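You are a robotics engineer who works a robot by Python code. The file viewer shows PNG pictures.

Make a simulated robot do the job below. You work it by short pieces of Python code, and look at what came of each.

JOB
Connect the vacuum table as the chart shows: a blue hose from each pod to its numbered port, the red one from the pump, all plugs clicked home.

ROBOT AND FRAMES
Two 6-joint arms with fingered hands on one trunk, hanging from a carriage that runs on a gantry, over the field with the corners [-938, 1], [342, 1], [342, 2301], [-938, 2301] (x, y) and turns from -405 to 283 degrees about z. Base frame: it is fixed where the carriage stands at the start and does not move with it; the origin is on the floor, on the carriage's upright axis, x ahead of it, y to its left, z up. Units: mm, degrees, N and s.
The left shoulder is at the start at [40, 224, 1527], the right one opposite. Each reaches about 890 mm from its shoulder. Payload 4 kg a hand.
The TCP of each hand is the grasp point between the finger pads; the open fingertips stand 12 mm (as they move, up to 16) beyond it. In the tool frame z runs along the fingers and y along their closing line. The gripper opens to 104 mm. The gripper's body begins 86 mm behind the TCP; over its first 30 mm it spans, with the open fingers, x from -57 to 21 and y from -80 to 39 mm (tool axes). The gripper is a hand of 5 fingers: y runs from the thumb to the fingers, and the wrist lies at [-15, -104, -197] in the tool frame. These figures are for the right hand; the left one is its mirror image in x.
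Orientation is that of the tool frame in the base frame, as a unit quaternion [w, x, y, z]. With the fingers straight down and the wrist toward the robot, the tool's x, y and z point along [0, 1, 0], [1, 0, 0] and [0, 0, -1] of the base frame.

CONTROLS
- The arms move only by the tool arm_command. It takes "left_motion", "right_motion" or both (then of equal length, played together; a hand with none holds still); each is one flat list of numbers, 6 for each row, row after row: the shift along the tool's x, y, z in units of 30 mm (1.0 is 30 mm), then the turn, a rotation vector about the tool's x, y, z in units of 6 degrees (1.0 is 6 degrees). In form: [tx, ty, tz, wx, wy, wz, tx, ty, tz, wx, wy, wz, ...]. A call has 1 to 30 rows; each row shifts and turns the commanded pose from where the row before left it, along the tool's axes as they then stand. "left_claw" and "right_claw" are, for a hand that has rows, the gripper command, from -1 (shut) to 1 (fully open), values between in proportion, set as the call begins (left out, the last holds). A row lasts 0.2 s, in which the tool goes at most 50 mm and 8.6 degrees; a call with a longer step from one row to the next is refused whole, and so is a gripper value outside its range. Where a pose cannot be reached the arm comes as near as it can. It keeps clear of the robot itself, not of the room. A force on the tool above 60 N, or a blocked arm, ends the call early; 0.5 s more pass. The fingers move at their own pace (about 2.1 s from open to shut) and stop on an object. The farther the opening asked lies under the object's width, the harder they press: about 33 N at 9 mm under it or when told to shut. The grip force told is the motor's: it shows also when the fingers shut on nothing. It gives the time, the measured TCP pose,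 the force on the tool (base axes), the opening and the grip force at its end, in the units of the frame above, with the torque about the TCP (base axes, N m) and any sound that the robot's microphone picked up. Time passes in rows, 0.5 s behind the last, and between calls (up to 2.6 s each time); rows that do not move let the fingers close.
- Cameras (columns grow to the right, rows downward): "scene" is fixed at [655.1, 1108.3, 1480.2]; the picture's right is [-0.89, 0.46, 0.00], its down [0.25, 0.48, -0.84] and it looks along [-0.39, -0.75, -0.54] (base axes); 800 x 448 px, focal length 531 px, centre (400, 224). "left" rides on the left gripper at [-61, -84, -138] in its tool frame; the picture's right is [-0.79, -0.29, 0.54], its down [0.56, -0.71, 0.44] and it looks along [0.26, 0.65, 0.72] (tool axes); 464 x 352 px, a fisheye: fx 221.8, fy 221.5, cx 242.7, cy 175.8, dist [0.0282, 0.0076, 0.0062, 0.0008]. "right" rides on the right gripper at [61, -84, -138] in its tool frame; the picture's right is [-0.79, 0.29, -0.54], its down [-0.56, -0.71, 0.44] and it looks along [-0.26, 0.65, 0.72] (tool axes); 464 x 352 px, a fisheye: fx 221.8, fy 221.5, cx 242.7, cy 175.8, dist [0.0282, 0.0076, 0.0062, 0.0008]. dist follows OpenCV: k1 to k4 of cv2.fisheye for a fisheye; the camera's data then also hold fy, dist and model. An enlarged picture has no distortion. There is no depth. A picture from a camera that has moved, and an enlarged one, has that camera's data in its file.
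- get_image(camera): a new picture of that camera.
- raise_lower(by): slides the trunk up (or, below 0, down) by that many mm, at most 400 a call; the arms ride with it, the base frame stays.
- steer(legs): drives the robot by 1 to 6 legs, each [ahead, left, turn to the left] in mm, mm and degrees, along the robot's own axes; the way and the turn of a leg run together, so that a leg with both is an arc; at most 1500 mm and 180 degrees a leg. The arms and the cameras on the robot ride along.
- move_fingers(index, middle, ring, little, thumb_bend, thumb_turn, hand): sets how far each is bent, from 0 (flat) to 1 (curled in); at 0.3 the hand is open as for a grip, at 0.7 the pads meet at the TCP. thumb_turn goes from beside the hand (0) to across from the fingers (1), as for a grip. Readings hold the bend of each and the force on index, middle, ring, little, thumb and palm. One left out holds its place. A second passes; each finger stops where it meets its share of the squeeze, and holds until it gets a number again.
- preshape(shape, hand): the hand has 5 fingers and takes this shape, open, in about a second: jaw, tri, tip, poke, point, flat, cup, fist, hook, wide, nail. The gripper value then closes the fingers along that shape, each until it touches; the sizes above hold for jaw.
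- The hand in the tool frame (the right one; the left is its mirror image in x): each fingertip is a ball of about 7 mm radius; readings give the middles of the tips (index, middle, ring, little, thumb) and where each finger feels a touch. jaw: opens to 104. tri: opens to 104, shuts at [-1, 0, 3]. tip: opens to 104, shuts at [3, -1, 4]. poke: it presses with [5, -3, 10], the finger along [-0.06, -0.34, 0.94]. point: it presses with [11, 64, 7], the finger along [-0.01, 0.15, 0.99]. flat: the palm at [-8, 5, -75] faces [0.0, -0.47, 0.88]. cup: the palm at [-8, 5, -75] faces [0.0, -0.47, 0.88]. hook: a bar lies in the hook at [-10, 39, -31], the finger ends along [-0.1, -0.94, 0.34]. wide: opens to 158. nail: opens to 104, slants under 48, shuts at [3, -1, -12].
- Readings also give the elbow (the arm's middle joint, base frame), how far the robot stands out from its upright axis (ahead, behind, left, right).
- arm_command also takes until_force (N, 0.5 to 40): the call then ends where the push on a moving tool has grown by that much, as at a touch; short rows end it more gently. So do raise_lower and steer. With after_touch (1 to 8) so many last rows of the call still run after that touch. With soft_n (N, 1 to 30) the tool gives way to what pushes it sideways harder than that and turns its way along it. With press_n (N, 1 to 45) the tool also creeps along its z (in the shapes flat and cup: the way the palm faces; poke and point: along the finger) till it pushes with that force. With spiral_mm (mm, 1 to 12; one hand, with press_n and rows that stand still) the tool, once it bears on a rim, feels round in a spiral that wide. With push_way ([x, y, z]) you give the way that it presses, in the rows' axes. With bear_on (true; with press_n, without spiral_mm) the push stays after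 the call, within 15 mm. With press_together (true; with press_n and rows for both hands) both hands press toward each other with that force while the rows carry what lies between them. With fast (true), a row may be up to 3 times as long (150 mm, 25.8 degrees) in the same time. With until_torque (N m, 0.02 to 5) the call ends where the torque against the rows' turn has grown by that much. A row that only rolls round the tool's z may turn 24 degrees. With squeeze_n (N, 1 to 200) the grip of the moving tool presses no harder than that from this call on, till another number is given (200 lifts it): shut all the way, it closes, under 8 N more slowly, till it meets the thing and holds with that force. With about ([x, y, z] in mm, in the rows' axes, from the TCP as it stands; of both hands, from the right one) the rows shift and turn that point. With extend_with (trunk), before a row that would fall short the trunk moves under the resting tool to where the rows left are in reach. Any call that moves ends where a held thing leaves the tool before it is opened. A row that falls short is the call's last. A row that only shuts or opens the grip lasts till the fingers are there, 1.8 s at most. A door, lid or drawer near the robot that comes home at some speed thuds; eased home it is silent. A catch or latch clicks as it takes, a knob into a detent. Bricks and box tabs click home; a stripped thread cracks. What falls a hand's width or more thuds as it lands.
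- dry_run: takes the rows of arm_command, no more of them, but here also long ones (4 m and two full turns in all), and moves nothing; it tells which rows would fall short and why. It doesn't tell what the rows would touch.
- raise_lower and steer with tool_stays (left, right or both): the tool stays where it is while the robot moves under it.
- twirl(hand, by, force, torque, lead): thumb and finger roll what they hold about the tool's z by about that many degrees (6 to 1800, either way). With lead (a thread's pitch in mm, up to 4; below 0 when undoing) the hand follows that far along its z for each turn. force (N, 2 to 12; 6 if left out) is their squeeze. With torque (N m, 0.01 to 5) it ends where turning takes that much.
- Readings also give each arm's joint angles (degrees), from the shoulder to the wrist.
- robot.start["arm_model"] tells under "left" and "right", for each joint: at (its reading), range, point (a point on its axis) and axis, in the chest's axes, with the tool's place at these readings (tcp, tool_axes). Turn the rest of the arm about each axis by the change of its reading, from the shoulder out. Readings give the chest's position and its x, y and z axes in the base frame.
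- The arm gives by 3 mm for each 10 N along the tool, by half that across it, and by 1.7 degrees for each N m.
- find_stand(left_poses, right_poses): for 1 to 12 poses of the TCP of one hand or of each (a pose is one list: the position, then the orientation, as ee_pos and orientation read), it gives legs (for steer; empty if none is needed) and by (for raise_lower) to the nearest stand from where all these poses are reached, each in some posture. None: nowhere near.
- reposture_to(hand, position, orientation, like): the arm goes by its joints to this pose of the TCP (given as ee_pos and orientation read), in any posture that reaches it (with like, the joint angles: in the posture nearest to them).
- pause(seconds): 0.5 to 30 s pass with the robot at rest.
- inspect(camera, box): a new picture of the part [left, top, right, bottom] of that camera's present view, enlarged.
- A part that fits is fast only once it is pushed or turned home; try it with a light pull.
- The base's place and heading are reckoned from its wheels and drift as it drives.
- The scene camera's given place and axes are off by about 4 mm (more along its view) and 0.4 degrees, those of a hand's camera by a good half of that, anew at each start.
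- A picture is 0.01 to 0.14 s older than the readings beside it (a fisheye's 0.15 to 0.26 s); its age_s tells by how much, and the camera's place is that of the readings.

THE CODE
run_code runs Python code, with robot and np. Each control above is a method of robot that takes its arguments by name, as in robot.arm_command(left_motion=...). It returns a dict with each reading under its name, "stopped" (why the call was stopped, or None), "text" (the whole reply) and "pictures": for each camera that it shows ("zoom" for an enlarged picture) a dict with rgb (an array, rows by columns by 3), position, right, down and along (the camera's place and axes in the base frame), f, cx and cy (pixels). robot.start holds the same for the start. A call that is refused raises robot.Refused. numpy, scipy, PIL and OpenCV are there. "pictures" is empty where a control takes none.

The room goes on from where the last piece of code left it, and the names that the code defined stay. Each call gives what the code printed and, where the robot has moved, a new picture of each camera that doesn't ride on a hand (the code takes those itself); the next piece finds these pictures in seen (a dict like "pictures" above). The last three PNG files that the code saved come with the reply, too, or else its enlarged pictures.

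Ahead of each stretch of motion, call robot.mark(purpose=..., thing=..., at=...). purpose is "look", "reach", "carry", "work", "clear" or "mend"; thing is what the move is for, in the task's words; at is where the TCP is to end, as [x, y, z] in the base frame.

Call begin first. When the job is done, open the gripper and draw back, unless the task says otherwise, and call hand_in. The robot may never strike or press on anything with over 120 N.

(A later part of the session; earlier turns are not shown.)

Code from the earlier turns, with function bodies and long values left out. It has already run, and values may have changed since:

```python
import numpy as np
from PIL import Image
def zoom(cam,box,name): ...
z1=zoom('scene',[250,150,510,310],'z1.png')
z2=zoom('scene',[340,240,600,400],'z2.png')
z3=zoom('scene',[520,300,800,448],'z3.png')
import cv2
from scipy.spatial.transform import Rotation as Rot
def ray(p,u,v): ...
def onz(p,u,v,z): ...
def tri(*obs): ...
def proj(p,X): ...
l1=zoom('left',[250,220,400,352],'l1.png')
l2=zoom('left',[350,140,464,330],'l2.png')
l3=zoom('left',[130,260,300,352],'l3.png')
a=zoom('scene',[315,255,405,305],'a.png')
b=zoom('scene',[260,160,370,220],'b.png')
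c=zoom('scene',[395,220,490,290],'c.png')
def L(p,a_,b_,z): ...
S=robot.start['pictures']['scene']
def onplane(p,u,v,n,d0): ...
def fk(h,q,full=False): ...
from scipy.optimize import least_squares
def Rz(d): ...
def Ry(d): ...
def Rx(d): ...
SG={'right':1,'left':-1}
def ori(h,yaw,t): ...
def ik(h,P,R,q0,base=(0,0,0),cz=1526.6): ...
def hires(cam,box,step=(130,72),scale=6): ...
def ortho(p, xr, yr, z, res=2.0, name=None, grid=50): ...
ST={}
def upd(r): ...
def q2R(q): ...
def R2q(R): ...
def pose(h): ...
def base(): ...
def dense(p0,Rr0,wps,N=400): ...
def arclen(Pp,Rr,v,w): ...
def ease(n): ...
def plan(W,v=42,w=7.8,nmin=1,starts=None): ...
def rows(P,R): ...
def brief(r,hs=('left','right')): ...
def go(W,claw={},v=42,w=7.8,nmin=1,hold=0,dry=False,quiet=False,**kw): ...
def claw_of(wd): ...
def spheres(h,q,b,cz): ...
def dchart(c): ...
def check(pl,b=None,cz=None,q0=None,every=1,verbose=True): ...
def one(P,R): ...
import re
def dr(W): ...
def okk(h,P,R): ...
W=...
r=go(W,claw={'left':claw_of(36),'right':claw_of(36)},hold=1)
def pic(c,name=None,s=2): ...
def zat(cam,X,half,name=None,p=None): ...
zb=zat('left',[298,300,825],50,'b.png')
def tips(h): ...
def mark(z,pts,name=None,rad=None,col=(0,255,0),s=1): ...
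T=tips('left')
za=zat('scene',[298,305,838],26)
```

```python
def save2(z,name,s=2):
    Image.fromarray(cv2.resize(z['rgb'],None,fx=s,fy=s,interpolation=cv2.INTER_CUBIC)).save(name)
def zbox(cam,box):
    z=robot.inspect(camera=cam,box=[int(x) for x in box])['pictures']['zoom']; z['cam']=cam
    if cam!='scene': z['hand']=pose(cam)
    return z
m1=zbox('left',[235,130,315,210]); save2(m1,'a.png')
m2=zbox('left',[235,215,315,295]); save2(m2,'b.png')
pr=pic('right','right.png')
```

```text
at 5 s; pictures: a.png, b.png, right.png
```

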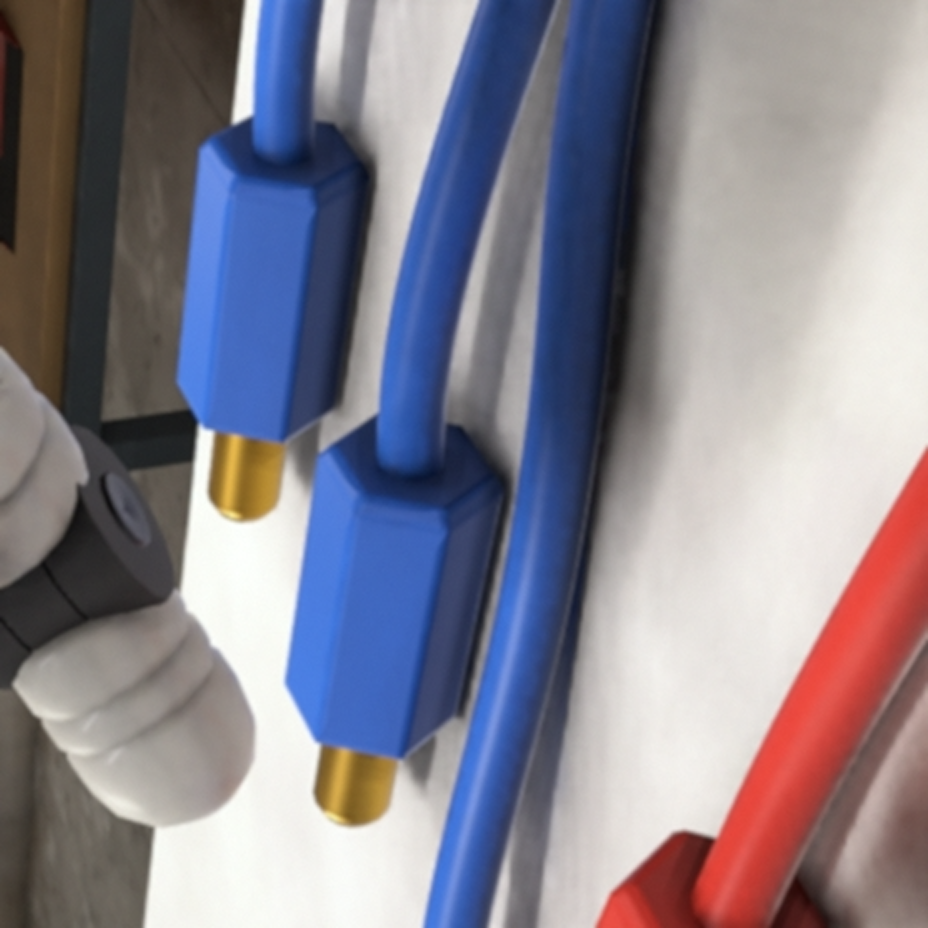

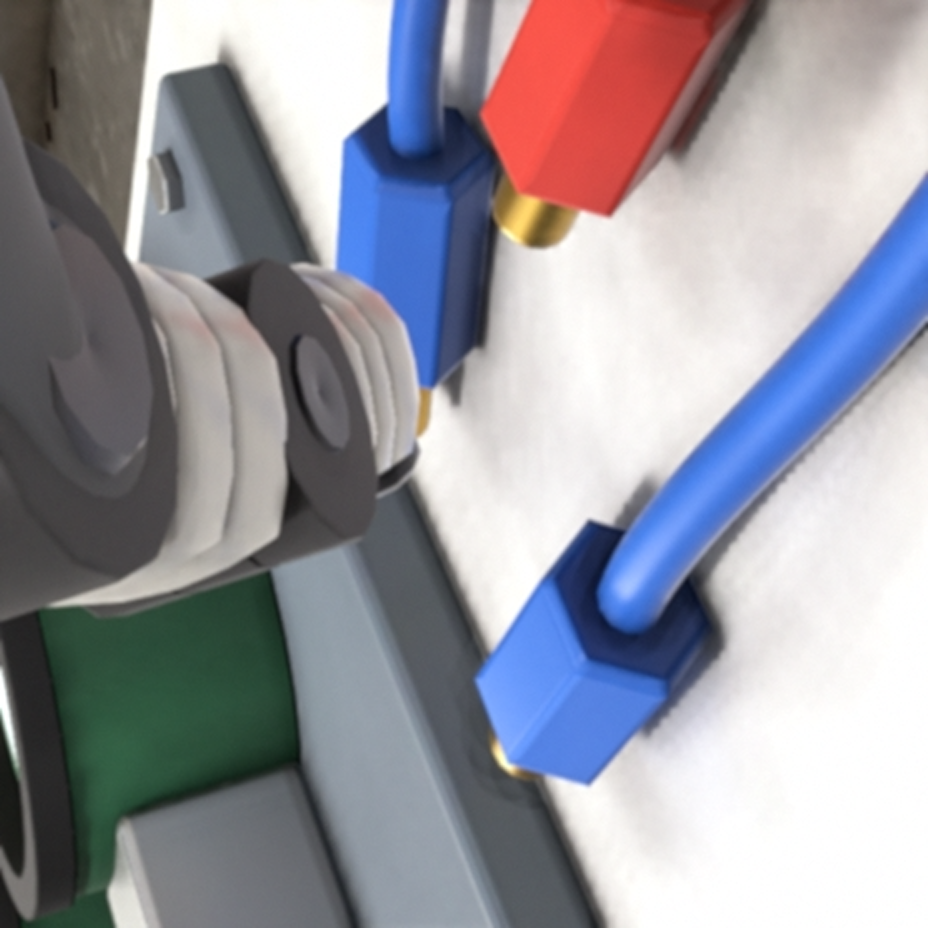

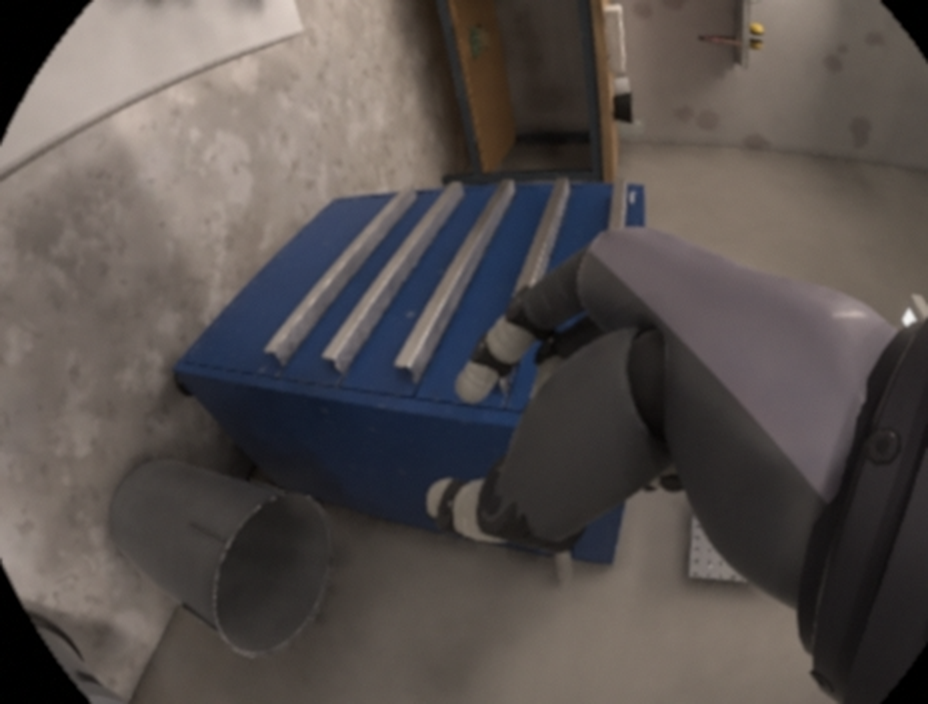

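```python
def blob(z,u,v,r=18,show=False):
    g=z['rgb'].astype(float).mean(2); H,Wd=g.shape
    x0,x1,y0,y1=max(0,int(u-r)),min(Wd,int(u+r)+1),max(0,int(v-r)),min(H,int(v+r)+1)
    sub=g[y0:y1,x0:x1]
    if sub.size<20: return None
    lo=np.percentile(sub,2); hi=np.percentile(sub,70)
    m=(sub<(lo+hi)/2).astype(np.uint8); n,lab,st,cen=cv2.connectedComponentsWithStats(m)
    best=None
    for i in range(1,n):
        x,y,w_,h_,A=st[i]
        if A<6 or x==0 or y==0 or x+w_==sub.shape[1] or y+h_==sub.shape[0]: continue
        d=np.hypot(cen[i][0]+x0-u,cen[i][1]+y0-v)
        if best is None or d<best[0]: best=(d,i)
    if best is None: return None
    mm=cv2.dilate((lab==best[1]).astype(np.uint8),np.ones((3,3),np.uint8))>0
    w=np.clip((hi*0.85+lo*.15-sub)/(0.7*(hi-lo)),0,1)*mm
    yy,xx=np.mgrid[y0:y1,x0:x1]
    return (float((xx*w).sum()/w.sum()+.5),float((yy*w).sum()/w.sum()+.5))
startL=(np.array(robot.start['left_ee_pos']),q2R(robot.start['left_orientation']))
for z in (l1,l2,l3): z['cam']='left'; z['hand']=startL
zb['cam']='left'; zb['hand']=pose('left')
for z in (a,b,c,z1,z2,z3,za): z['cam']='scene'
H0=dict(A=[73.1,495.9],B=[74.6,601.6],C=[75.7,706.7],D=[77.2,811.4],P=[67.2,896.1],E=[280.6,494.7],F=[281.7,600.3],G=[282.6,705.7],
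 p1=[176.8,470],p2=[177.1,515.4],p3=[177.3,560.5],p4=[177.8,605.9],p5=[178.6,650.7],p6=[179,695.8],p7=[179.6,740.9],p8=[180,785.9],IN=[180.5,830.7])
OBS=[]  # (picture, point name, u, v, sigma px)
ps=pic('scene')
for k,v in H0.items():
    X=[v[0],v[1],845.5]; z=zat('scene',X,37,p=ps); z['cam']='scene'; uv=blob(z,*proj(z,X),r=32)
    OBS.append((z,k,*uv,0.7))
for z,k,u,v in [(l1,'E',189,201),(l1,'F',42,264),(l3,'F',374,247),(l3,'G',250,301),(l3,'H',145.5,346),(l2,'p3',137,302),(l2,'p4',101,311),(l2,'p5',69,318.5),(l2,'p6',39.5,326),(l2,'p7',12,332)]:
    uv=blob(z,u,v,r=14); print(k,uv)
    if uv: OBS.append((z,k,*uv,0.5))
for k,u,v in [('1a',135,228),('1b',171,216),('1c',190,238),('2a',301,211),('2b',337,200),('2c',355,221),('Ra',523,130),('Rb',555,120),('Rc',571,139),('4a',746,273),('4b',779,263),('4c',796,286),('Rt',557,184),('4t',785,331),('3t',623,371)]: OBS.append((a,k,u,v,2))
for k,u,v in [('1a',178,382),('1b',203,428),('1c',284,442),('2a',287,683),('2b',316,742),('2c',403,758)]: OBS.append((m1,k,u/2,v/2,1.5))
for k,u,v in [('Ra',481,117),('Rb',517,193),('Rc',610,215),('4a',475,680),('4b',510,765),('4c',587,784),('screw',158,183)]: OBS.append((m2,k,u/2,v/2,1.5))
OBS+= [(l1,'screw',189.5,20,1),(z2,'screw',100,210.5,1),(l1,'3t',299,77,1.5),(l1,'4t',338,139.5,1.5),(l1,'Rt',420,48,1.5)]
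HP={'left':{}}
OBS+=[(za,'thumb0',485,125,5),(za,'index0',280,177,5),(m1,'index0',168/2,738/2,5),(zb,'thumb0',340/2,745/2,10)]
FIX={'thumb0':(T[4],2.0),'index0':(T[0],2.0)}
CAL={'scene':np.zeros(6),'left':np.zeros(6),'right':np.zeros(6)}
def corr(z,cal=None,odo=None):
    e=(cal or CAL)[z['cam']]; d=dict(z); A=np.array([z['right'],z['down'],z['along']],float).T
    d['position']=np.array(z['position'],float)+A@e[:3]; A=A@Rot.from_rotvec(np.radians(e[3:])).as_matrix()
    if odo is not None:
        Rr,t=odo; d['position']=Rr@d['position']+t; A=Rr@A
    d['right'],d['down'],d['along']=A.T; return d
def BA(OBS,FIX,verbose=True):
    names=sorted({o[1] for o in OBS}); X0={}
    for n in names:
        ob=[(o[0],o[2],o[3]) for o in OBS if o[1]==n]
        X0[n]=FIX[n][0] if n in FIX else (onz(*ob[0],843) if n in H0 or n=='H' else tri(*ob)[0])
    def unpack(x):
        return {'scene':x[:6],'left':x[6:12],'right':x[12:18]},x[18:21],{n:x[21+3*i:24+3*i] for i,n in enumerate(names)}
    def f(x,parts=False):
        cal,(zh,zt,zc_),X=unpack(x); r=[]
        for z,n,u,v,s in OBS:
            if z['cam']!='scene': s=np.hypot(s,0.5*z['f']/np.linalg.norm(X0[n]-z['position']))
            r+=list((proj(corr(z,cal),X[n])-[u,v])/s)
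        r+=list(cal['scene']/[4,4,6,.4,.4,.4])+list(cal['left']/[2.5,2.5,3.5,.25,.25,.25])+list(cal['right']/[2.5,2.5,3.5,.25,.25,.25])
        for n in names:
            if n in H0 or n=='H': r.append((X[n][2]-zh)/0.05)
            elif n[0] in '1234R' and n[1] in 'ab': r.append((X[n][2]-zt)/0.3)
            elif n[0] in '1234R' and n[1] in 'ct': r.append((X[n][2]-zc_)/0.3)
            if n in FIX: r+=list((X[n]-FIX[n][0])/FIX[n][1])
        r.append((zt-zc_-7.3)/.3)
        for row in (['p1','p2','p3','p4','p5','p6','p7','p8','IN'],list('ABCD'),list('EFGH')):
            for i in range(1,len(row)-1): r+=list((X[row[i-1]]+X[row[i+1]]-2*X[row[i]])[:2]/0.1)
        r+=list(((X['D']-X['A'])-(X['H']-X['E']))[:2]/0.1)
        e1=X['IN']-X['p1']; e1/=np.linalg.norm(e1)
        r.append((X['E']-X['A'])@e1/0.1); r.append(np.cross(X['D']-X['A'],e1)[2]/0.1)
        return np.array(r)
    x=np.r_[np.zeros(18),843,818,811,np.concatenate([X0[n] for n in names])]
    s=least_squares(f,x,loss='soft_l1'); cal,zs,X=unpack(s.x)
    cov=np.linalg.pinv(s.jac.T@s.jac); sd=np.sqrt(np.diag(cov))
    if verbose:
        with np.printoptions(precision=2):
            print('cost',s.cost,len(s.fun)-len(x)); print(cal); print('z',zs,'sd',sd[:21])
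        print({n:X[n] for n in names})
        print([(o[1],o[0]['cam'],np.round(s.fun[2*i:2*i+2],1)) for i,o in enumerate(OBS) if np.abs(s.fun[2*i:2*i+2]).max()>1.5])
    return cal,zs,X
CAL,zs,XW=BA(OBS,FIX)
```

```text
E (189.01027286636133, 200.94882347196588)
F (42.420532756808214, 264.434843405994)
F (373.7011339683487, 247.76232004536556)
G (249.85288830267945, 301.40944774187244)
H (145.66043819798483, 346.5369421133308)
p3 (137.12270174841024, 302.12877572902397)
p4 (101.16940377740762, 310.8031082278912)
p5 (68.72306173371571, 318.5549423826709)
p6 (39.34563310598584, 325.58505582533644)
p7 (12.730881847851743, 331.9971924113066)
cost 14.47412296188853 83
{'scene': array([ 3.15,  0.71, -9.36, -0.4 , -0.11, -0.42]), 'left': array([-1.42,  1.06,  2.48,  0.19, -0.13,  0.01]), 'right': array([ 0.,  0.,  0.,  0., -0., -0.])}
z [839.02 813.99 806.68] sd [3.14 1.84 5.3  0.07 0.16 0.15 1.03 1.47 2.29 0.23 0.15 0.14 2.5  2.5  3.5  0.25 0.25 0.25 1.13 0.9  0.91]
{'1a': array([397.6, 322.3, 814. ]), '1b': array([388.9, 322.1, 814. ]), '1c': array([385. , 322.4, 806.6]), '2a': array([362. , 333.6, 813.9]), '2b': array([353.3, 333.6, 813.9]), '2c': array([349.3, 333.7, 806.6]), '3t': array([317.8, 407.7, 806.6]), '4a': array([282.9, 398.1, 813.9]), '4b': array([274.4, 398.4, 813.8]), '4c': array([270.7, 399.4, 806.5]), '4t': array([280.3, 412.1, 806.7]), 'A': array([ 71.1, 501.2, 839. ]), 'B': array([ 71. , 606.9, 839. ]), 'C': array([ 70.9, 712.7, 839. ]), 'D': array([ 70.8, 818.4, 839. ]), 'E': array([280.5, 501.4, 839. ]), 'F': array([280.4, 607.1, 839. ]), 'G': array([280.3, 712.9, 839. ]), 'H': array([280.2, 818.6, 839. ]), 'IN': array([175.4, 838.6, 839. ]), 'P': array([ 59.6, 904. , 839. ]), 'Ra': array([305.6, 329.7, 814.2]), 'Rb': array([297.4, 329.9, 814.2]), 'Rc':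 array([293.2, 329.7, 807. ]), 'Rt': array([303.6, 343.6, 806.8]), 'index0': array([322.5, 295.7, 842.8]), 'p1': array([175.8, 476.1, 839. ]), 'p2': array([175.8, 521.5, 839. ]), 'p3': array([175.7, 566.8, 839. ]), 'p4': array([175.7, 612.1, 839. ]), 'p5': array([175.6, 657.4, 839. ]), 'p6': array([175.6, 702.7, 839. ]), 'p7': array([175.5, 748. , 839. ]), 'p8': array([175.5, 793.3, 839. ]), 'screw': array([380.3, 443. , 813.6]), 'thumb0': array([273. , 304.5, 847.9])}
[('Ra', 'left', array([1.8, 0.5])), ('Rb', 'left', array([1.9, 0.1])), ('Rc', 'left', array([ 1.8, -0.2]))]
at 5 s; pictures: 105_zoom.png, 106_zoom.png, 107_zoom.png
```

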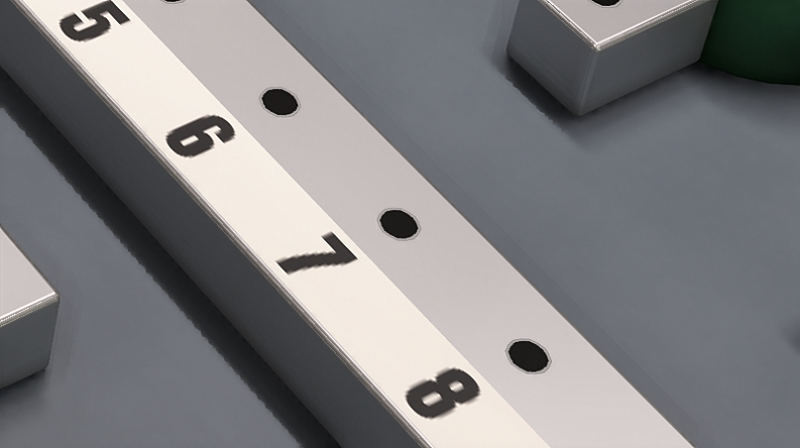

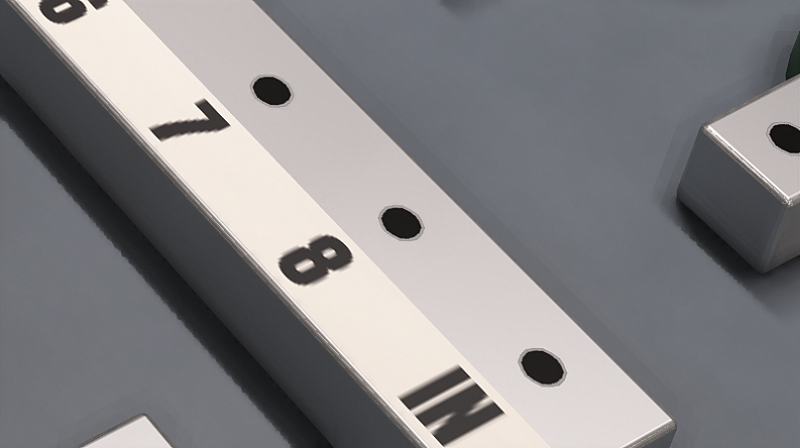

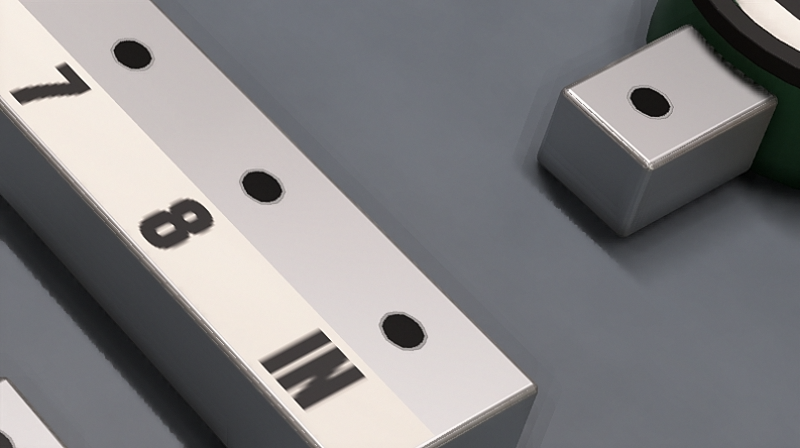

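```python
for k in ('p1','IN'): pass
import types
src_extra=True
def BA2(OBS,FIX,verbose=True,pitch=True):
    names=sorted({o[1] for o in OBS}); X0={}
    for n in names:
        ob=[(corr(o[0]),o[2],o[3]) for o in OBS if o[1]==n]
        X0[n]=FIX[n][0] if n in FIX else (onz(*ob[0],840) if n in H0 or n=='H' else tri(*ob)[0])
    def unpack(x):
        return {'scene':x[:6],'left':x[6:12],'right':x[12:18]},x[18:21],{n:x[21+3*i:24+3*i] for i,n in enumerate(names)}
    def f(x):
        cal,(zh,zt,zc_),X=unpack(x); r=[]
        for z,n,u,v,s in OBS:
            if z['cam']!='scene': s=np.hypot(s,0.5*z['f']/np.linalg.norm(X0[n]-z['position']))
            r+=list((proj(corr(z,cal),X[n])-[u,v])/s)
        r+=list(cal['scene']/[4,4,6,.4,.4,.4])+list(cal['left']/[2.5,2.5,3.5,.25,.25,.25])+list(cal['right']/[2.5,2.5,3.5,.25,.25,.25])
        for n in names:
            if n in H0 or n=='H': r.append((X[n][2]-zh)/0.05)
            elif n[0] in '1234R' and n[1] in 'ab': r.append((X[n][2]-zt)/0.3)
            elif n[0] in '1234R' and n[1] in 'ct': r.append((X[n][2]-zc_)/0.3)
            if n in FIX: r+=list((X[n]-FIX[n][0])/FIX[n][1])
        r.append((zt-zc_-7.3)/.3)
        for row in (['p1','p2','p3','p4','p5','p6','p7','p8','IN'],list('ABCD'),list('EFGH')):
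            for i in range(1,len(row)-1): r+=list((X[row[i-1]]+X[row[i+1]]-2*X[row[i]])[:2]/0.1)
        r+=list(((X['D']-X['A'])-(X['H']-X['E']))[:2]/0.1)
        e1=X['IN']-X['p1']; r.append((np.linalg.norm(e1)-360)/0.5); e1=e1/np.linalg.norm(e1)
        r.append((X['E']-X['A'])@e1/0.1); r.append(np.cross(X['D']-X['A'],e1)[2]/0.1)
        return np.array(r)
    x=np.r_[np.zeros(18),840,815,807,np.concatenate([X0[n] for n in names])]
    s=least_squares(f,x,loss='soft_l1'); cal,zs,X=unpack(s.x)
    if verbose:
        with np.printoptions(precision=2): print('cost',s.cost,cal,zs)
    return cal,zs,X
CAL,zs,XW=BA2(OBS,FIX)
print({k:XW[k] for k in ['Ra','Rb','Rc','Rt','A','E','P','IN','p1']})
def gframe(h,a=42):
    s=SG[h]; gy=np.array([s*7.0,32.7,1.0]); gy/=np.linalg.norm(gy)
    d=np.array([-s*np.sin(np.radians(a)),0,np.cos(np.radians(a))]); d-=gy*(d@gy); d/=np.linalg.norm(d)
    return np.array([s*3.5,-0.7,3.7]),np.array([np.cross(gy,d),gy,d]).T   # centre, axes (gx, pinch, pin)
def gpose(h,C,pin,pinch,a=42):
    c,G=gframe(h,a); pin=np.array(pin,float)/np.linalg.norm(pin); y=np.array(pinch,float); y-=pin*(y@pin); y/=np.linalg.norm(y)
    R=np.array([np.cross(y,pin),y,pin]).T@G.T
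    return np.array(C,float)-R@c,R
def az(d): return np.array([np.cos(np.radians(d)),np.sin(np.radians(d)),0])
def pickpose(h,C,pinaz,up=0,a=42): return gpose(h,np.array(C,float)+[0,0,up],az(pinaz),az(pinaz+90*SG[h]),a)
fc=(XW['Ra']+XW['Rb'])/2; rear=onz(corr(a),(478+512)/2,(67+56)/2,zs[1]); print(fc,rear)
dv=(XW['Rt']-rear)[:2]; pinaz=np.degrees(np.arctan2(dv[1],dv[0])); print(pinaz)
C=np.r_[(fc-az(pinaz)*19)[:2],zs[2]]; print(C)
P1,R1=pickpose('left',C,pinaz,10)
print('cam z',(P1+R1@[-61,-84,-138])[2]-10)
W={'left':[(P1,R1)]}; check(plan(W)); print(dr(W))
r=go(W,claw={'left':claw_of(32)},v=20,w=4)
P2,R2=pickpose('left',C,pinaz,-3)
r=go({'left':[(P2,R2)]},v=2.5,until_force=2.0)
print(tips('left')[[0,4]],ST['left_finger forces'])
za=zat('scene',C,26); za['cam']='scene'; mark(corr(za),tips('left')[[0,4]],'a.png',7)
zb=zat('left',C,40); save2(zb,'b.png')
```

```text
cost 15.480265167631666 {'scene': array([ 3.25,  1.81, -3.68, -0.41, -0.12, -0.44]), 'left': array([-1.12,  1.86,  4.4 ,  0.18, -0.12, -0.02]), 'right': array([ 0., -0., -0.,  0.,  0.,  0.])} [838.96 813.72 806.45]
{'Ra': array([305.8, 330.6, 813.9]), 'Rb': array([297.6, 330.8, 814. ]), 'Rc': array([293.5, 330.7, 806.8]), 'Rt': array([303.9, 344.6, 806.6]), 'A': array([ 72.8, 501.3, 839. ]), 'E': array([280.9, 501.6, 839. ]), 'P': array([ 61.2, 901.5, 839. ]), 'IN': array([176.4, 836.6, 839. ]), 'p1': array([176.9, 476.5, 839. ])}
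[301.7 330.7 813.9] [300.3 303.9 813.7]
85.03330087592745
[300.1 311.8 806.4]
cam z 842.9904496593298
left ikerr 0.0 chart (83, 'elbow', 0) qend [ -15.   -2.    0.   48. -118.  -45.   93.] maxdq 14.0 j2min -4.0 j6 -45.0 -36.0
(2, ['every row is in reach'])
5 rows, t 6.0
left pos [299.7, 311.2, 821.8] F [0.1, -0.3, 1.3] M [0.03, 0.01, 0.0] w 31.3 g 0.0
7 rows, t 7.5
STOPPED: stopped in row 5 (left hand): the force on the tool changed by as much as was asked; the commanded pose now lies on the row's line, as far along as the tool got
left pos [299.0, 311.2, 817.1] F [0.3, 1.0, 1.0] M [0.01, 0.02, -0.03] w 32.0 g 0.0
[[323.  309.1 812.2]
 [275.6 312.6 810.6]] [0.0, 0.0, 0.0, 0.0, 0.1, 0.1]
at 7 s; pictures: scene, a.png, b.png
```

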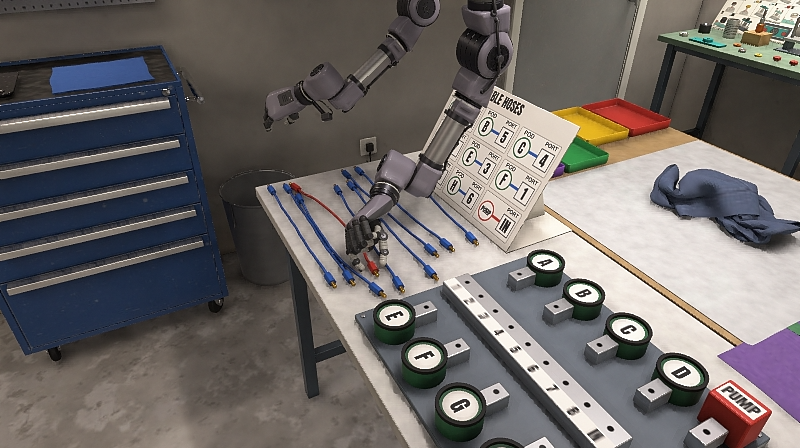

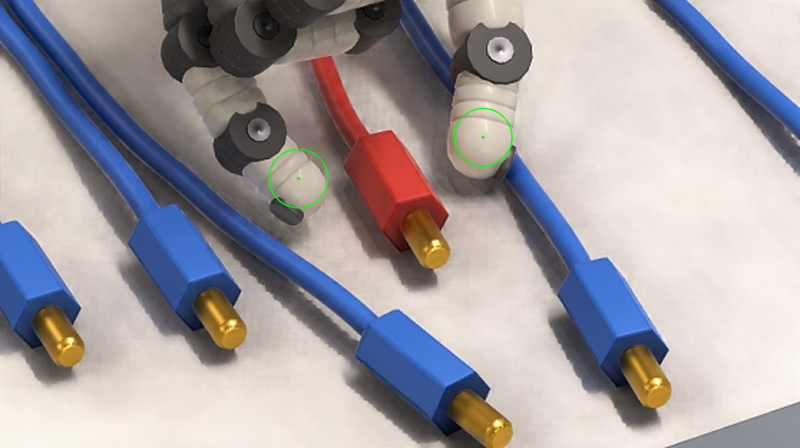

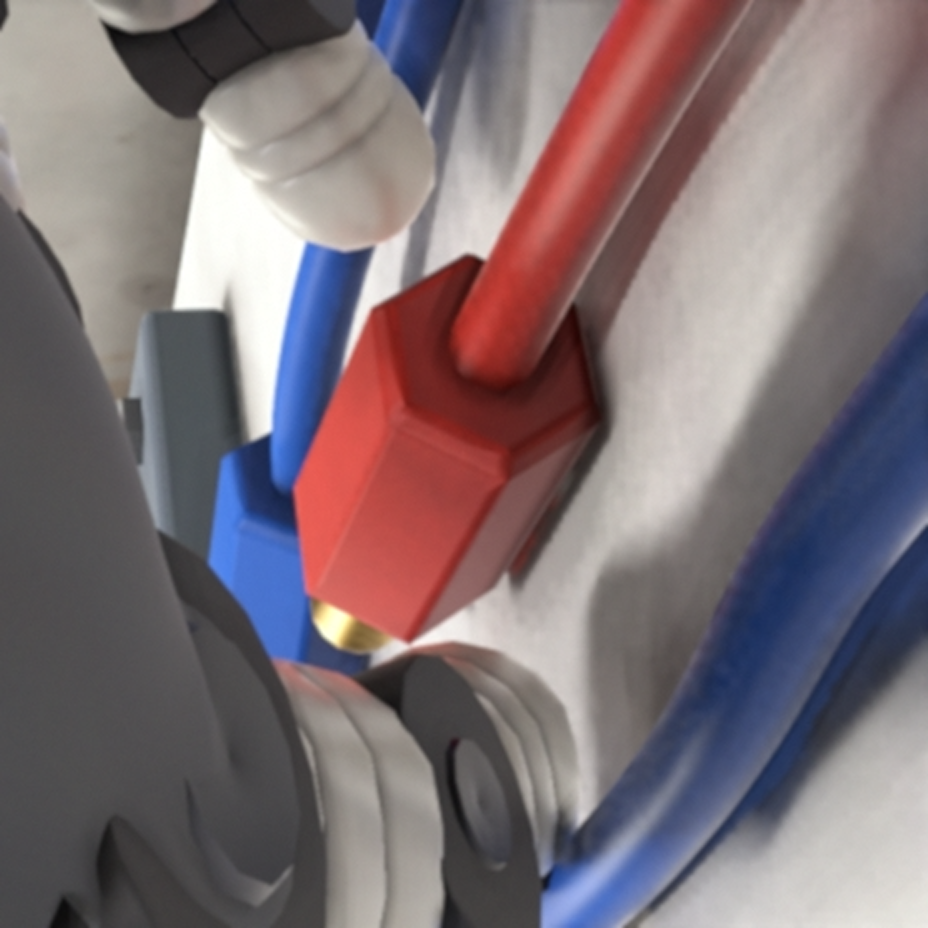

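```python
P2,R2=pickpose('left',C+[0.8,0,0],pinaz,-2)
r=go({'left':[(P2,R2)]},claw={'left':claw_of(25)},v=1.6,until_force=3.0)
print(tips('left')[[0,4]],ST['left_finger forces'],ST['left_fingertips'])
za=zat('scene',C,26); za['cam']='scene'; mark(corr(za),tips('left')[[0,4]],'a.png',7)
zb=zat('left',C,40); save2(zb,'b.png')
```

```text
7 rows, t 9.4
STOPPED: stopped in row 5 (left hand): the force on the tool changed by as much as was asked; the commanded pose now lies on the row's line, as far along as the tool got
left pos [301.6, 310.9, 813.7] F [0.7, -0.5, 1.3] M [0.02, 0.02, 0.02] w 22.7 g 0.1
[[322.  310.8 808.8]
 [282.1 312.1 808.5]] [0.0, 0.0, 0.1, 0.0, 1.8, 0.0] [[-6.8, 19.2, 5.0], [9.7, -3.4, -47.7], [26.4, -7.5, -55.2], [42.6, -10.7, -62.5], [0.0, -20.1, 2.6]]
at 9 s; pictures: scene, a.png, b.png
```

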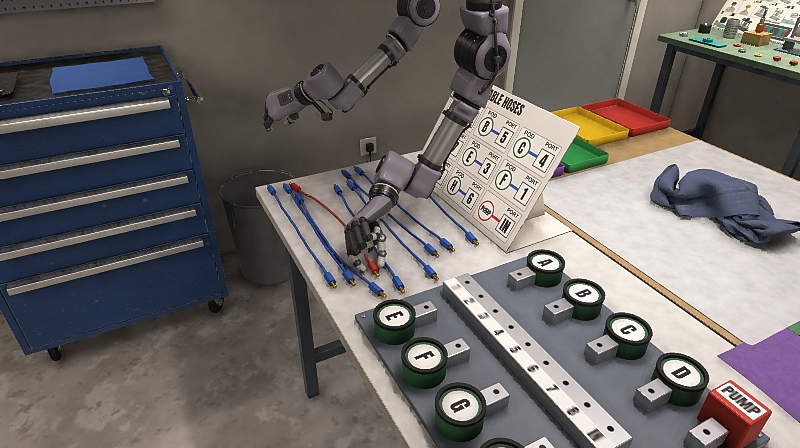

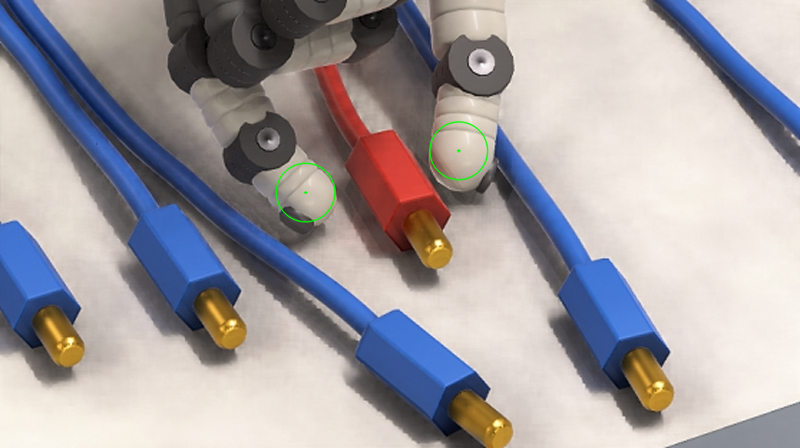

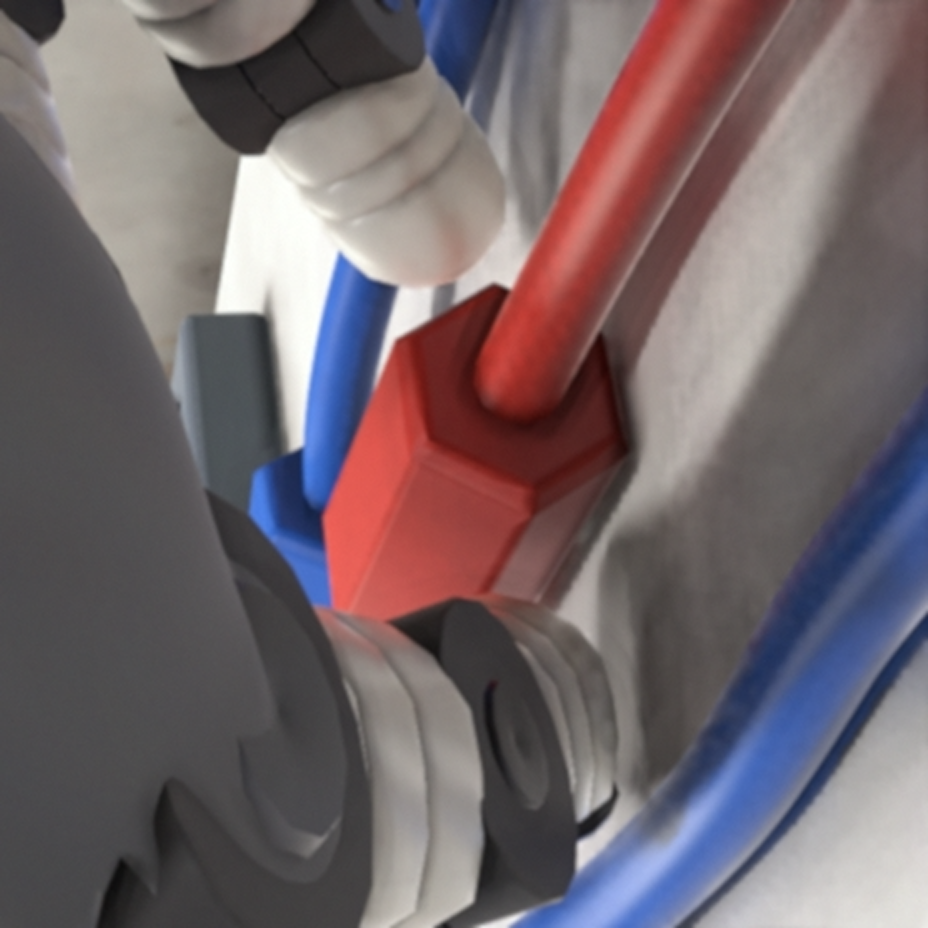

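```python
r=upd(robot.arm_command(left_motion=[0.]*6,left_claw=-1)); brief(r,['left'])
print(tips('left')[[0,4]],ST['left_finger forces'],ST['left_fingertips'])
print(r['text'])
za=zat('scene',C,26); za['cam']='scene'; mark(corr(za),tips('left')[[0,4]],'a.png',7)
zb=zat('left',C,40); save2(zb,'b.png')
```

```text
left pos [302.0, 313.0, 815.1] F [1.4, 0.1, 6.4] M [0.01, -0.05, -0.02] w 10.1 g 26.8
[[308.3 310.7 810.9]
 [294.2 317.3 817.9]] [14.8, 0.0, 0.1, 0.1, 15.9, 0.1] [[-5.6, 5.4, 1.6], [10.0, -4.8, -51.7], [26.6, -6.8, -59.9], [42.1, -9.9, -64.6], [6.1, -7.0, 0.7]]
time_s: 10.7
left_ee_pos: [302.0, 313.0, 815.1]
left_orientation: [-0.236, 0.604, 0.68, 0.343]
left_contact_force: [1.4, 0.1, 6.4]
left_mean force: [0.47, -0.09, 2.8]
left_moment: [0.01, -0.05, -0.02]
left_gripper_width: 10.1
left_grasp_force: 26.8
left_shape: tip
left_bend: [0.71, 0.96, 0.98, 0.99, 0.66, 1.0]
left_finger forces: [14.8, 0.0, 0.1, 0.1, 15.9, 0.1]
left_fingertips: [[-5.6, 5.4, 1.6], [10.0, -4.8, -51.7], [26.6, -6.8, -59.9], [42.1, -9.9, -64.6], [6.1, -7.0, 0.7]]
left_touch: [[-4.0, 4.5, 3.4], -, -, -, [2.7, -5.5, 4.0]]
left_joint angles: [-12.6, -2.4, 0.0, 44.7, -119.8, -46.7, 94.4]
left_elbow: [-2.9, 209.9, 1187.8]
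right_ee_pos: [309.0, -293.7, 899.0]
right_orientation: [0.27, 0.654, 0.654, -0.268]
right_contact_force: [-0.3, -0.4, -0.4]
right_mean force: [-0.13, -0.04, 0.05]
right_moment: [0.03, 0.01, 0.01]
right_gripper_width: 34.4
right_grasp_force: 0.0
right_shape: tip
right_bend: [0.57, 0.93, 0.95, 0.96, 0.56, 1.0]
right_finger forces: [0.1, 0.1, 0.0, 0.0, 0.1, 0.1]
right_fingertips: [[7.3, 23.3, 3.9], [-9.9, -3.6, -46.9], [-26.3, -6.4, -54.3], [-41.3, -9.6, -61.0], [0.1, -25.5, 2.6]]
right_joint angles: [-23.2, -8.7, 0.0, 77.5, -88.1, -36.8, 46.6]
right_elbow: [-66.5, -169.7, 1202.4]
left joints allow a turn about the tool's z of: [30.0, -30.0]
trunk travel left (down, up): [-700.0, 100.0]
robot x, y, heading: [2.6, -2.1, -0.2]
stands out: [358.0, 136.0, 329.0, 311.0]
chest position: [0.8, 0.4, 1526.7]
chest axes: [[1.0, 0.0, 0.0003], [0.0, 1.0, 0.0003], [-0.0003, -0.0003, 1.0]]
at 12 s; pictures: scene, a.png, b.png
```

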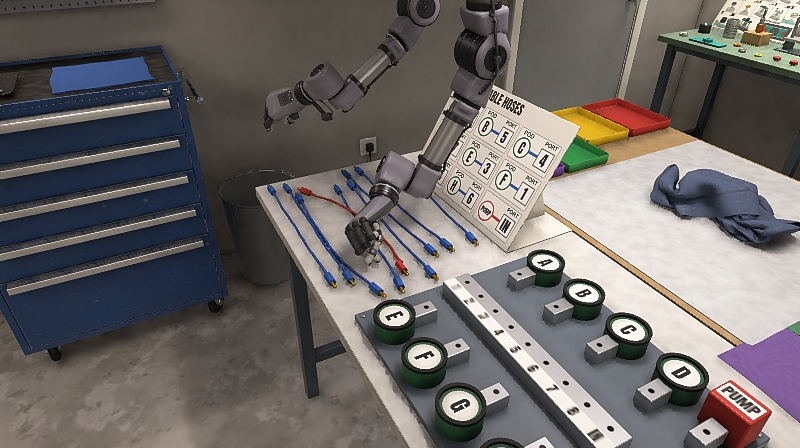

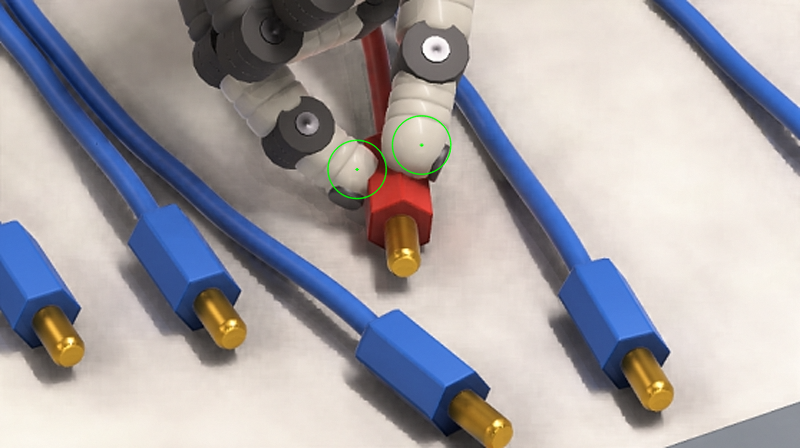

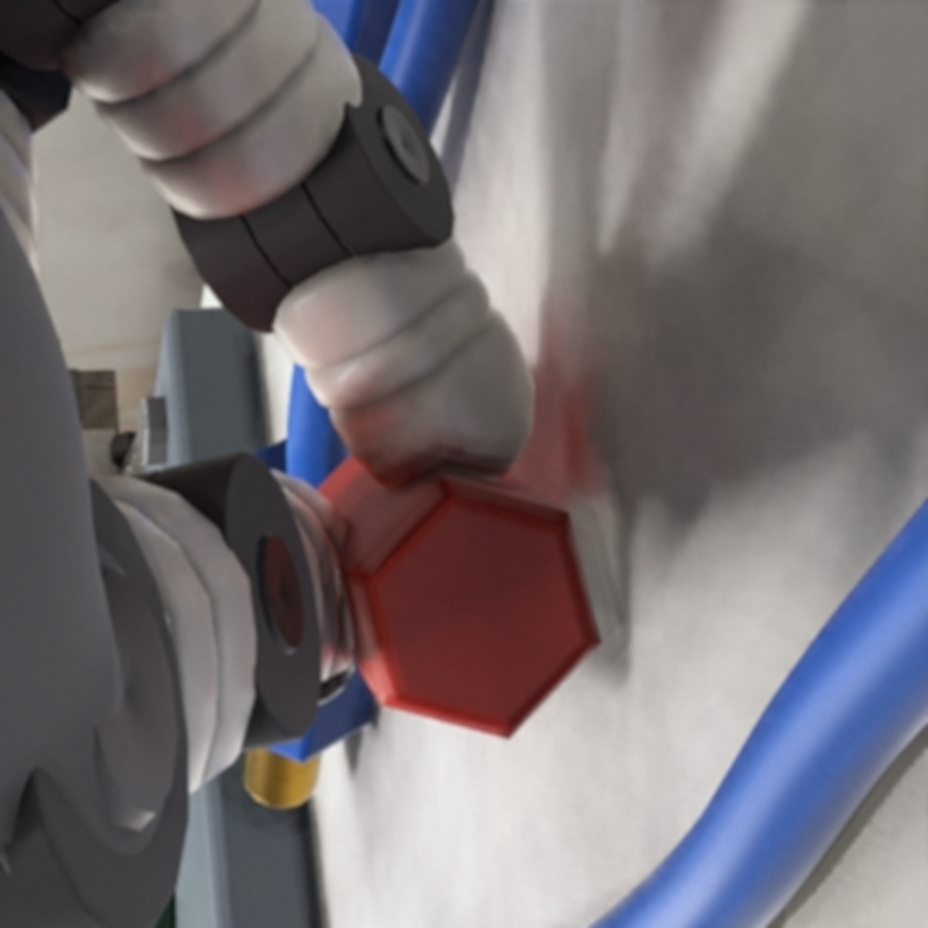

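```python
r=upd(robot.get_image(camera='left')); print(r['text'][:1500])
hs=hires('scene',[250,155,510,299]); hs['cam']='scene'
ortho(corr(hs),(0,430),(-170,450),806.5,1.8,'o.png')
za=zat('scene',[260,330,810],40,'a.png')
pic('left','left.png')
```

```text
taken
at 12 s; pictures: o.png, a.png, left.png
```

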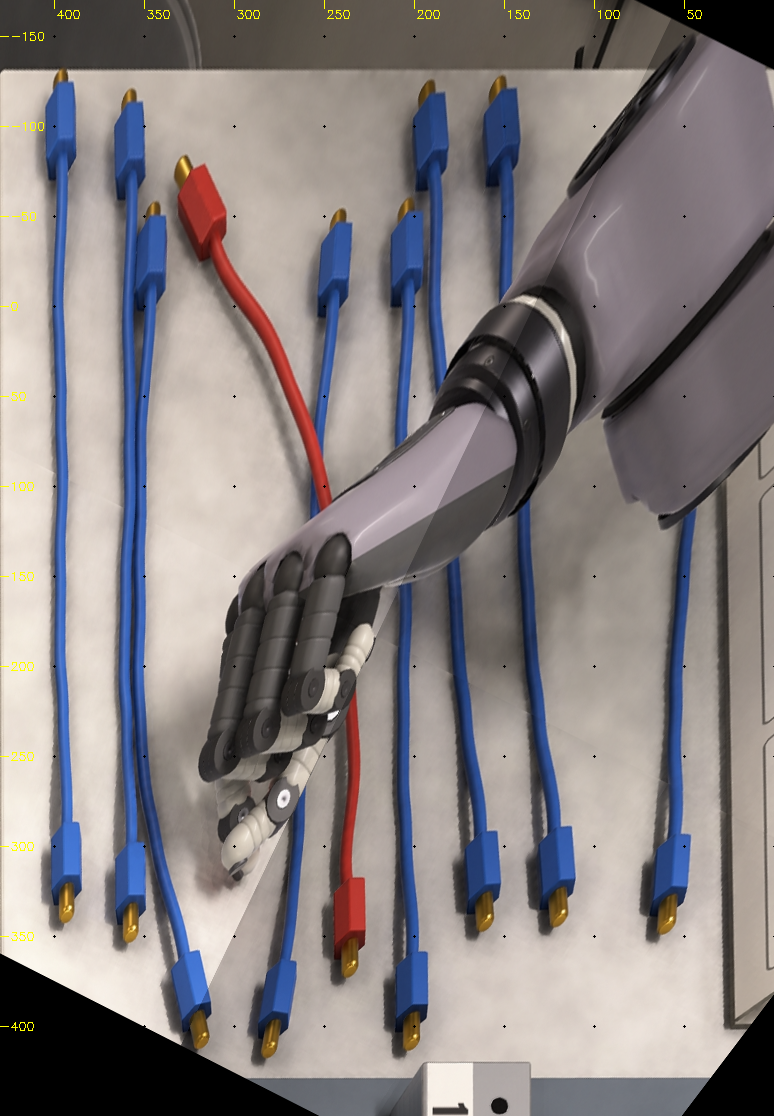

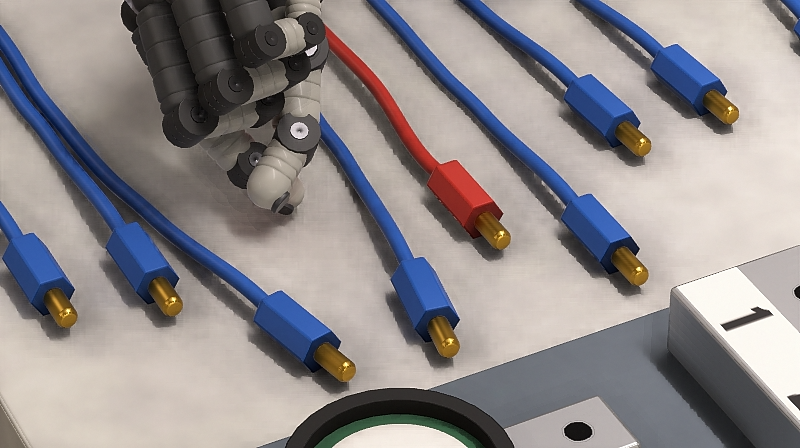

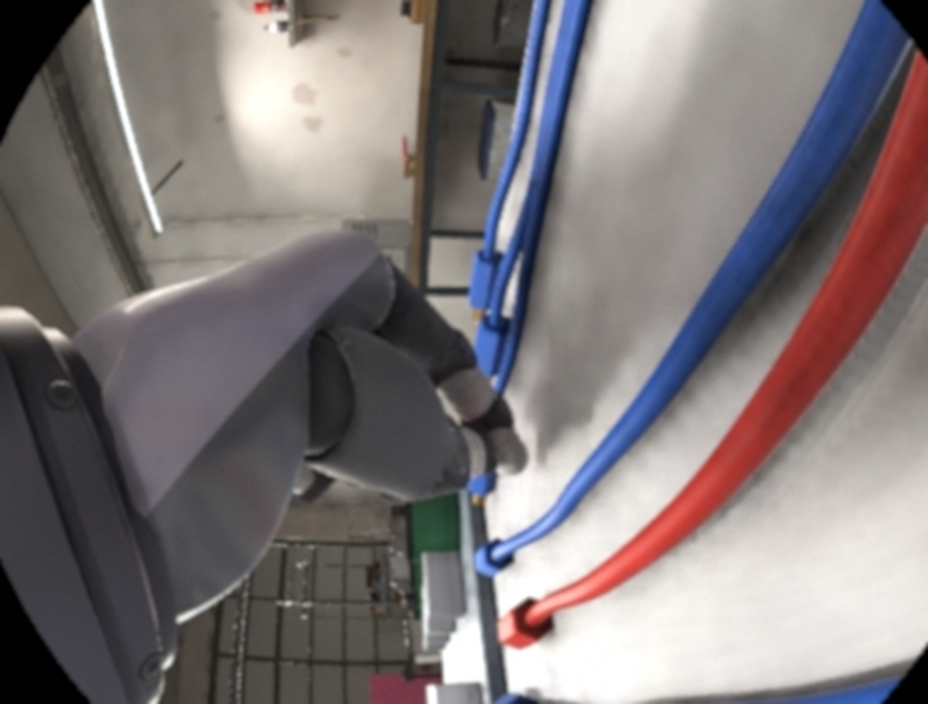

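```python
from scipy.optimize import minimize
DIM=dict(R=8.6,L=28.,r=3.5,l=15.)
def projN(z,X):
    D=np.asarray(X,float)-z['position']; c2=D@z['along']
    return np.stack([z['cx']+z['f']*(D@z['right'])/c2,z['cy']+z['f']*(D@z['down'])/c2],-1)
def masks(z,col):
    im=z['rgb'].astype(float); Rr,G,B=im[...,0],im[...,1],im[...,2]; s=im.sum(2)+30
    sig=lambda x:1/(1+np.exp(-np.clip(x,-30,30)))
    if col=='blue': body=sig(((B-Rr)/s-0.16)*40)
    else: body=sig(((Rr-G)/s-0.20)*40)*sig((0.09-(G-B)/s)*60)
    pin=sig(((G-B)/s-0.085)*60)*sig(((Rr-G)/s+0.0)*80)
    return body.astype(np.float32),pin.astype(np.float32)
def plugpts(F,d,roll,dim=None):
    """F: centre of the body's front face, d: pin direction"""
    dim=dim or DIM; d=d/np.linalg.norm(d)
    e1=np.cross(d,[0,0,1.]) if abs(d[2])<0.8 else np.cross(d,[0,1.,0]); e1/=np.linalg.norm(e1); e2=np.cross(d,e1)
    an=np.radians(np.arange(6)*60+roll); hx=np.outer(np.cos(an),e1)+np.outer(np.sin(an),e2)
    body=np.r_[F+hx*dim['R'],F+hx*dim['R']-d*(dim['L']-1),F+hx*(dim['R']-1)-d*dim['L']]
    an=np.radians(np.arange(20)*18); ci=np.outer(np.cos(an),e1)+np.outer(np.sin(an),e2)
    pin=np.r_[F+ci*dim['r'],F+ci*dim['r']+d*(dim['l']-1),F+ci*(dim['r']-1)+d*dim['l']]
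    return body,pin
def hullmask(uv,x0,y0,sh,ss=3):
    m=np.zeros((sh[0]*ss,sh[1]*ss),np.uint8)
    h=cv2.convexHull(((((uv-[x0,y0])*ss)-.5)*16).astype(np.int32)); cv2.fillConvexPoly(m,h,255,cv2.LINE_8,4)
    return cv2.resize(m,(sh[1],sh[0]),interpolation=cv2.INTER_AREA).astype(np.float32)/255
class View:
    def __init__(s,z,col,X,rad=45):
        s.z=z; b,p=masks(z,col); u,v=projN(z,X); r=rad*z['f']/((X-z['position'])@z['along']); H,Wd=b.shape
        s.x0,s.x1,s.y0,s.y1=int(max(0,u-r)),int(min(Wd,u+r)),int(max(0,v-r)),int(min(H,v+r))
        s.b=b[s.y0:s.y1,s.x0:s.x1]; s.p=p[s.y0:s.y1,s.x0:s.x1]; s.sc=(rad/r)**2
    def score(s,F,d,roll,dim=None,wb=1,wp=1,bias=1.0):
        body,pin=plugpts(F,d,roll,dim)
        mb=hullmask(projN(s.z,body),s.x0,s.y0,s.b.shape); mp=hullmask(projN(s.z,pin),s.x0,s.y0,s.b.shape)
        if (s.z['position']-F)@d>0: mb=mb*(1-mp)
        else: mp=mp*(1-mb)
        return s.sc*(wb*(mb*((1+bias)*s.b-bias)).sum()+wp*(mp*(2*s.p-1)).sum())
def draw(z,F,d,roll,im=None,s=1):
    im=(cv2.resize(z['rgb'],None,fx=s,fy=s,interpolation=cv2.INTER_CUBIC) if s!=1 else z['rgb'].copy()) if im is None else im
    for pts in plugpts(F,d,roll):
        h=cv2.convexHull(((projN(z,pts)*s-.5)*16).astype(np.int32)); cv2.polylines(im,[h],True,(0,255,0),1,cv2.LINE_AA,4)
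    return im
def nm(f,x0,step,it=400):
    x0=np.array(x0,float); sim=np.r_[[x0],x0+np.diag(step)]
    return minimize(f,x0,method='Nelder-Mead',options=dict(initial_simplex=sim,xatol=0.02,fatol=0.02,maxfev=it))
ZP=806.5
def fitlying(z,col,F0,az0,zp=None):
    zp=zp or ZP; V=View(z,col,np.array([F0[0],F0[1],zp])); f=lambda x:-V.score(np.array([x[0],x[1],zp]),az(x[2]),0)
    c=[(f([F0[0]+i,F0[1]+j,az0]),F0[0]+i,F0[1]+j) for i in (-8,-4,0,4,8) for j in (-12,-6,0,6,12)]; _,x,y=min(c)
    s=nm(f,[x,y,az0],[2,3,6]); s=nm(f,s.x,[.7,1.5,3]); return np.array([s.x[0],s.x[1],zp]),s.x[2],-s.fun
def zs_(X,half=37,name=None):
    z=zat('scene',X,half,name,p=dict(S)); z['cam']='scene'; return corr(z)
z=zs_([240,350,806]); im=None; V=[]
for col,F0,a0 in [('red',(236,352),90),('blue',(202,393),90),('blue',(278,397),80),('blue',(322,393),105)]:
    F,A,sc=fitlying(z,col,F0,a0); print(col,F,round(A,1),round(sc)); im=draw(z,F,az(A),0,im); V.append((View(z,col,F),F,A))
Image.fromarray(im).save('a.png')
for v,F,A in V[:3]:
    s=nm(lambda x:-v.score(np.array([x[0],x[1],ZP]),az(x[2]),0,dict(R=x[3],L=x[4],r=x[5],l=x[6])),[F[0],F[1],A,8.6,28,3.5,15],[.5,.5,2,.4,1,.3,1],1500)
    with np.printoptions(precision=2): print(s.x,s.fun)
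```

```text
red [236.  354.2 806.5] 91.2 423
blue [201.6 394.6 806.5] 90.7 417
blue [278.4 399.1 806.5] 81.5 415
blue [321.2 394.2 806.5] 102.1 438
[236.02 354.55  90.94   8.26  29.89   3.78  15.22] -445.74022017236734
[201.71 395.15  89.91   8.14  29.89   3.78  15.42] -443.12975943294134
[278.51 399.26  80.65   8.22  29.41   3.66  15.52] -430.7945320149083
at 12 s; pictures: a.png
```

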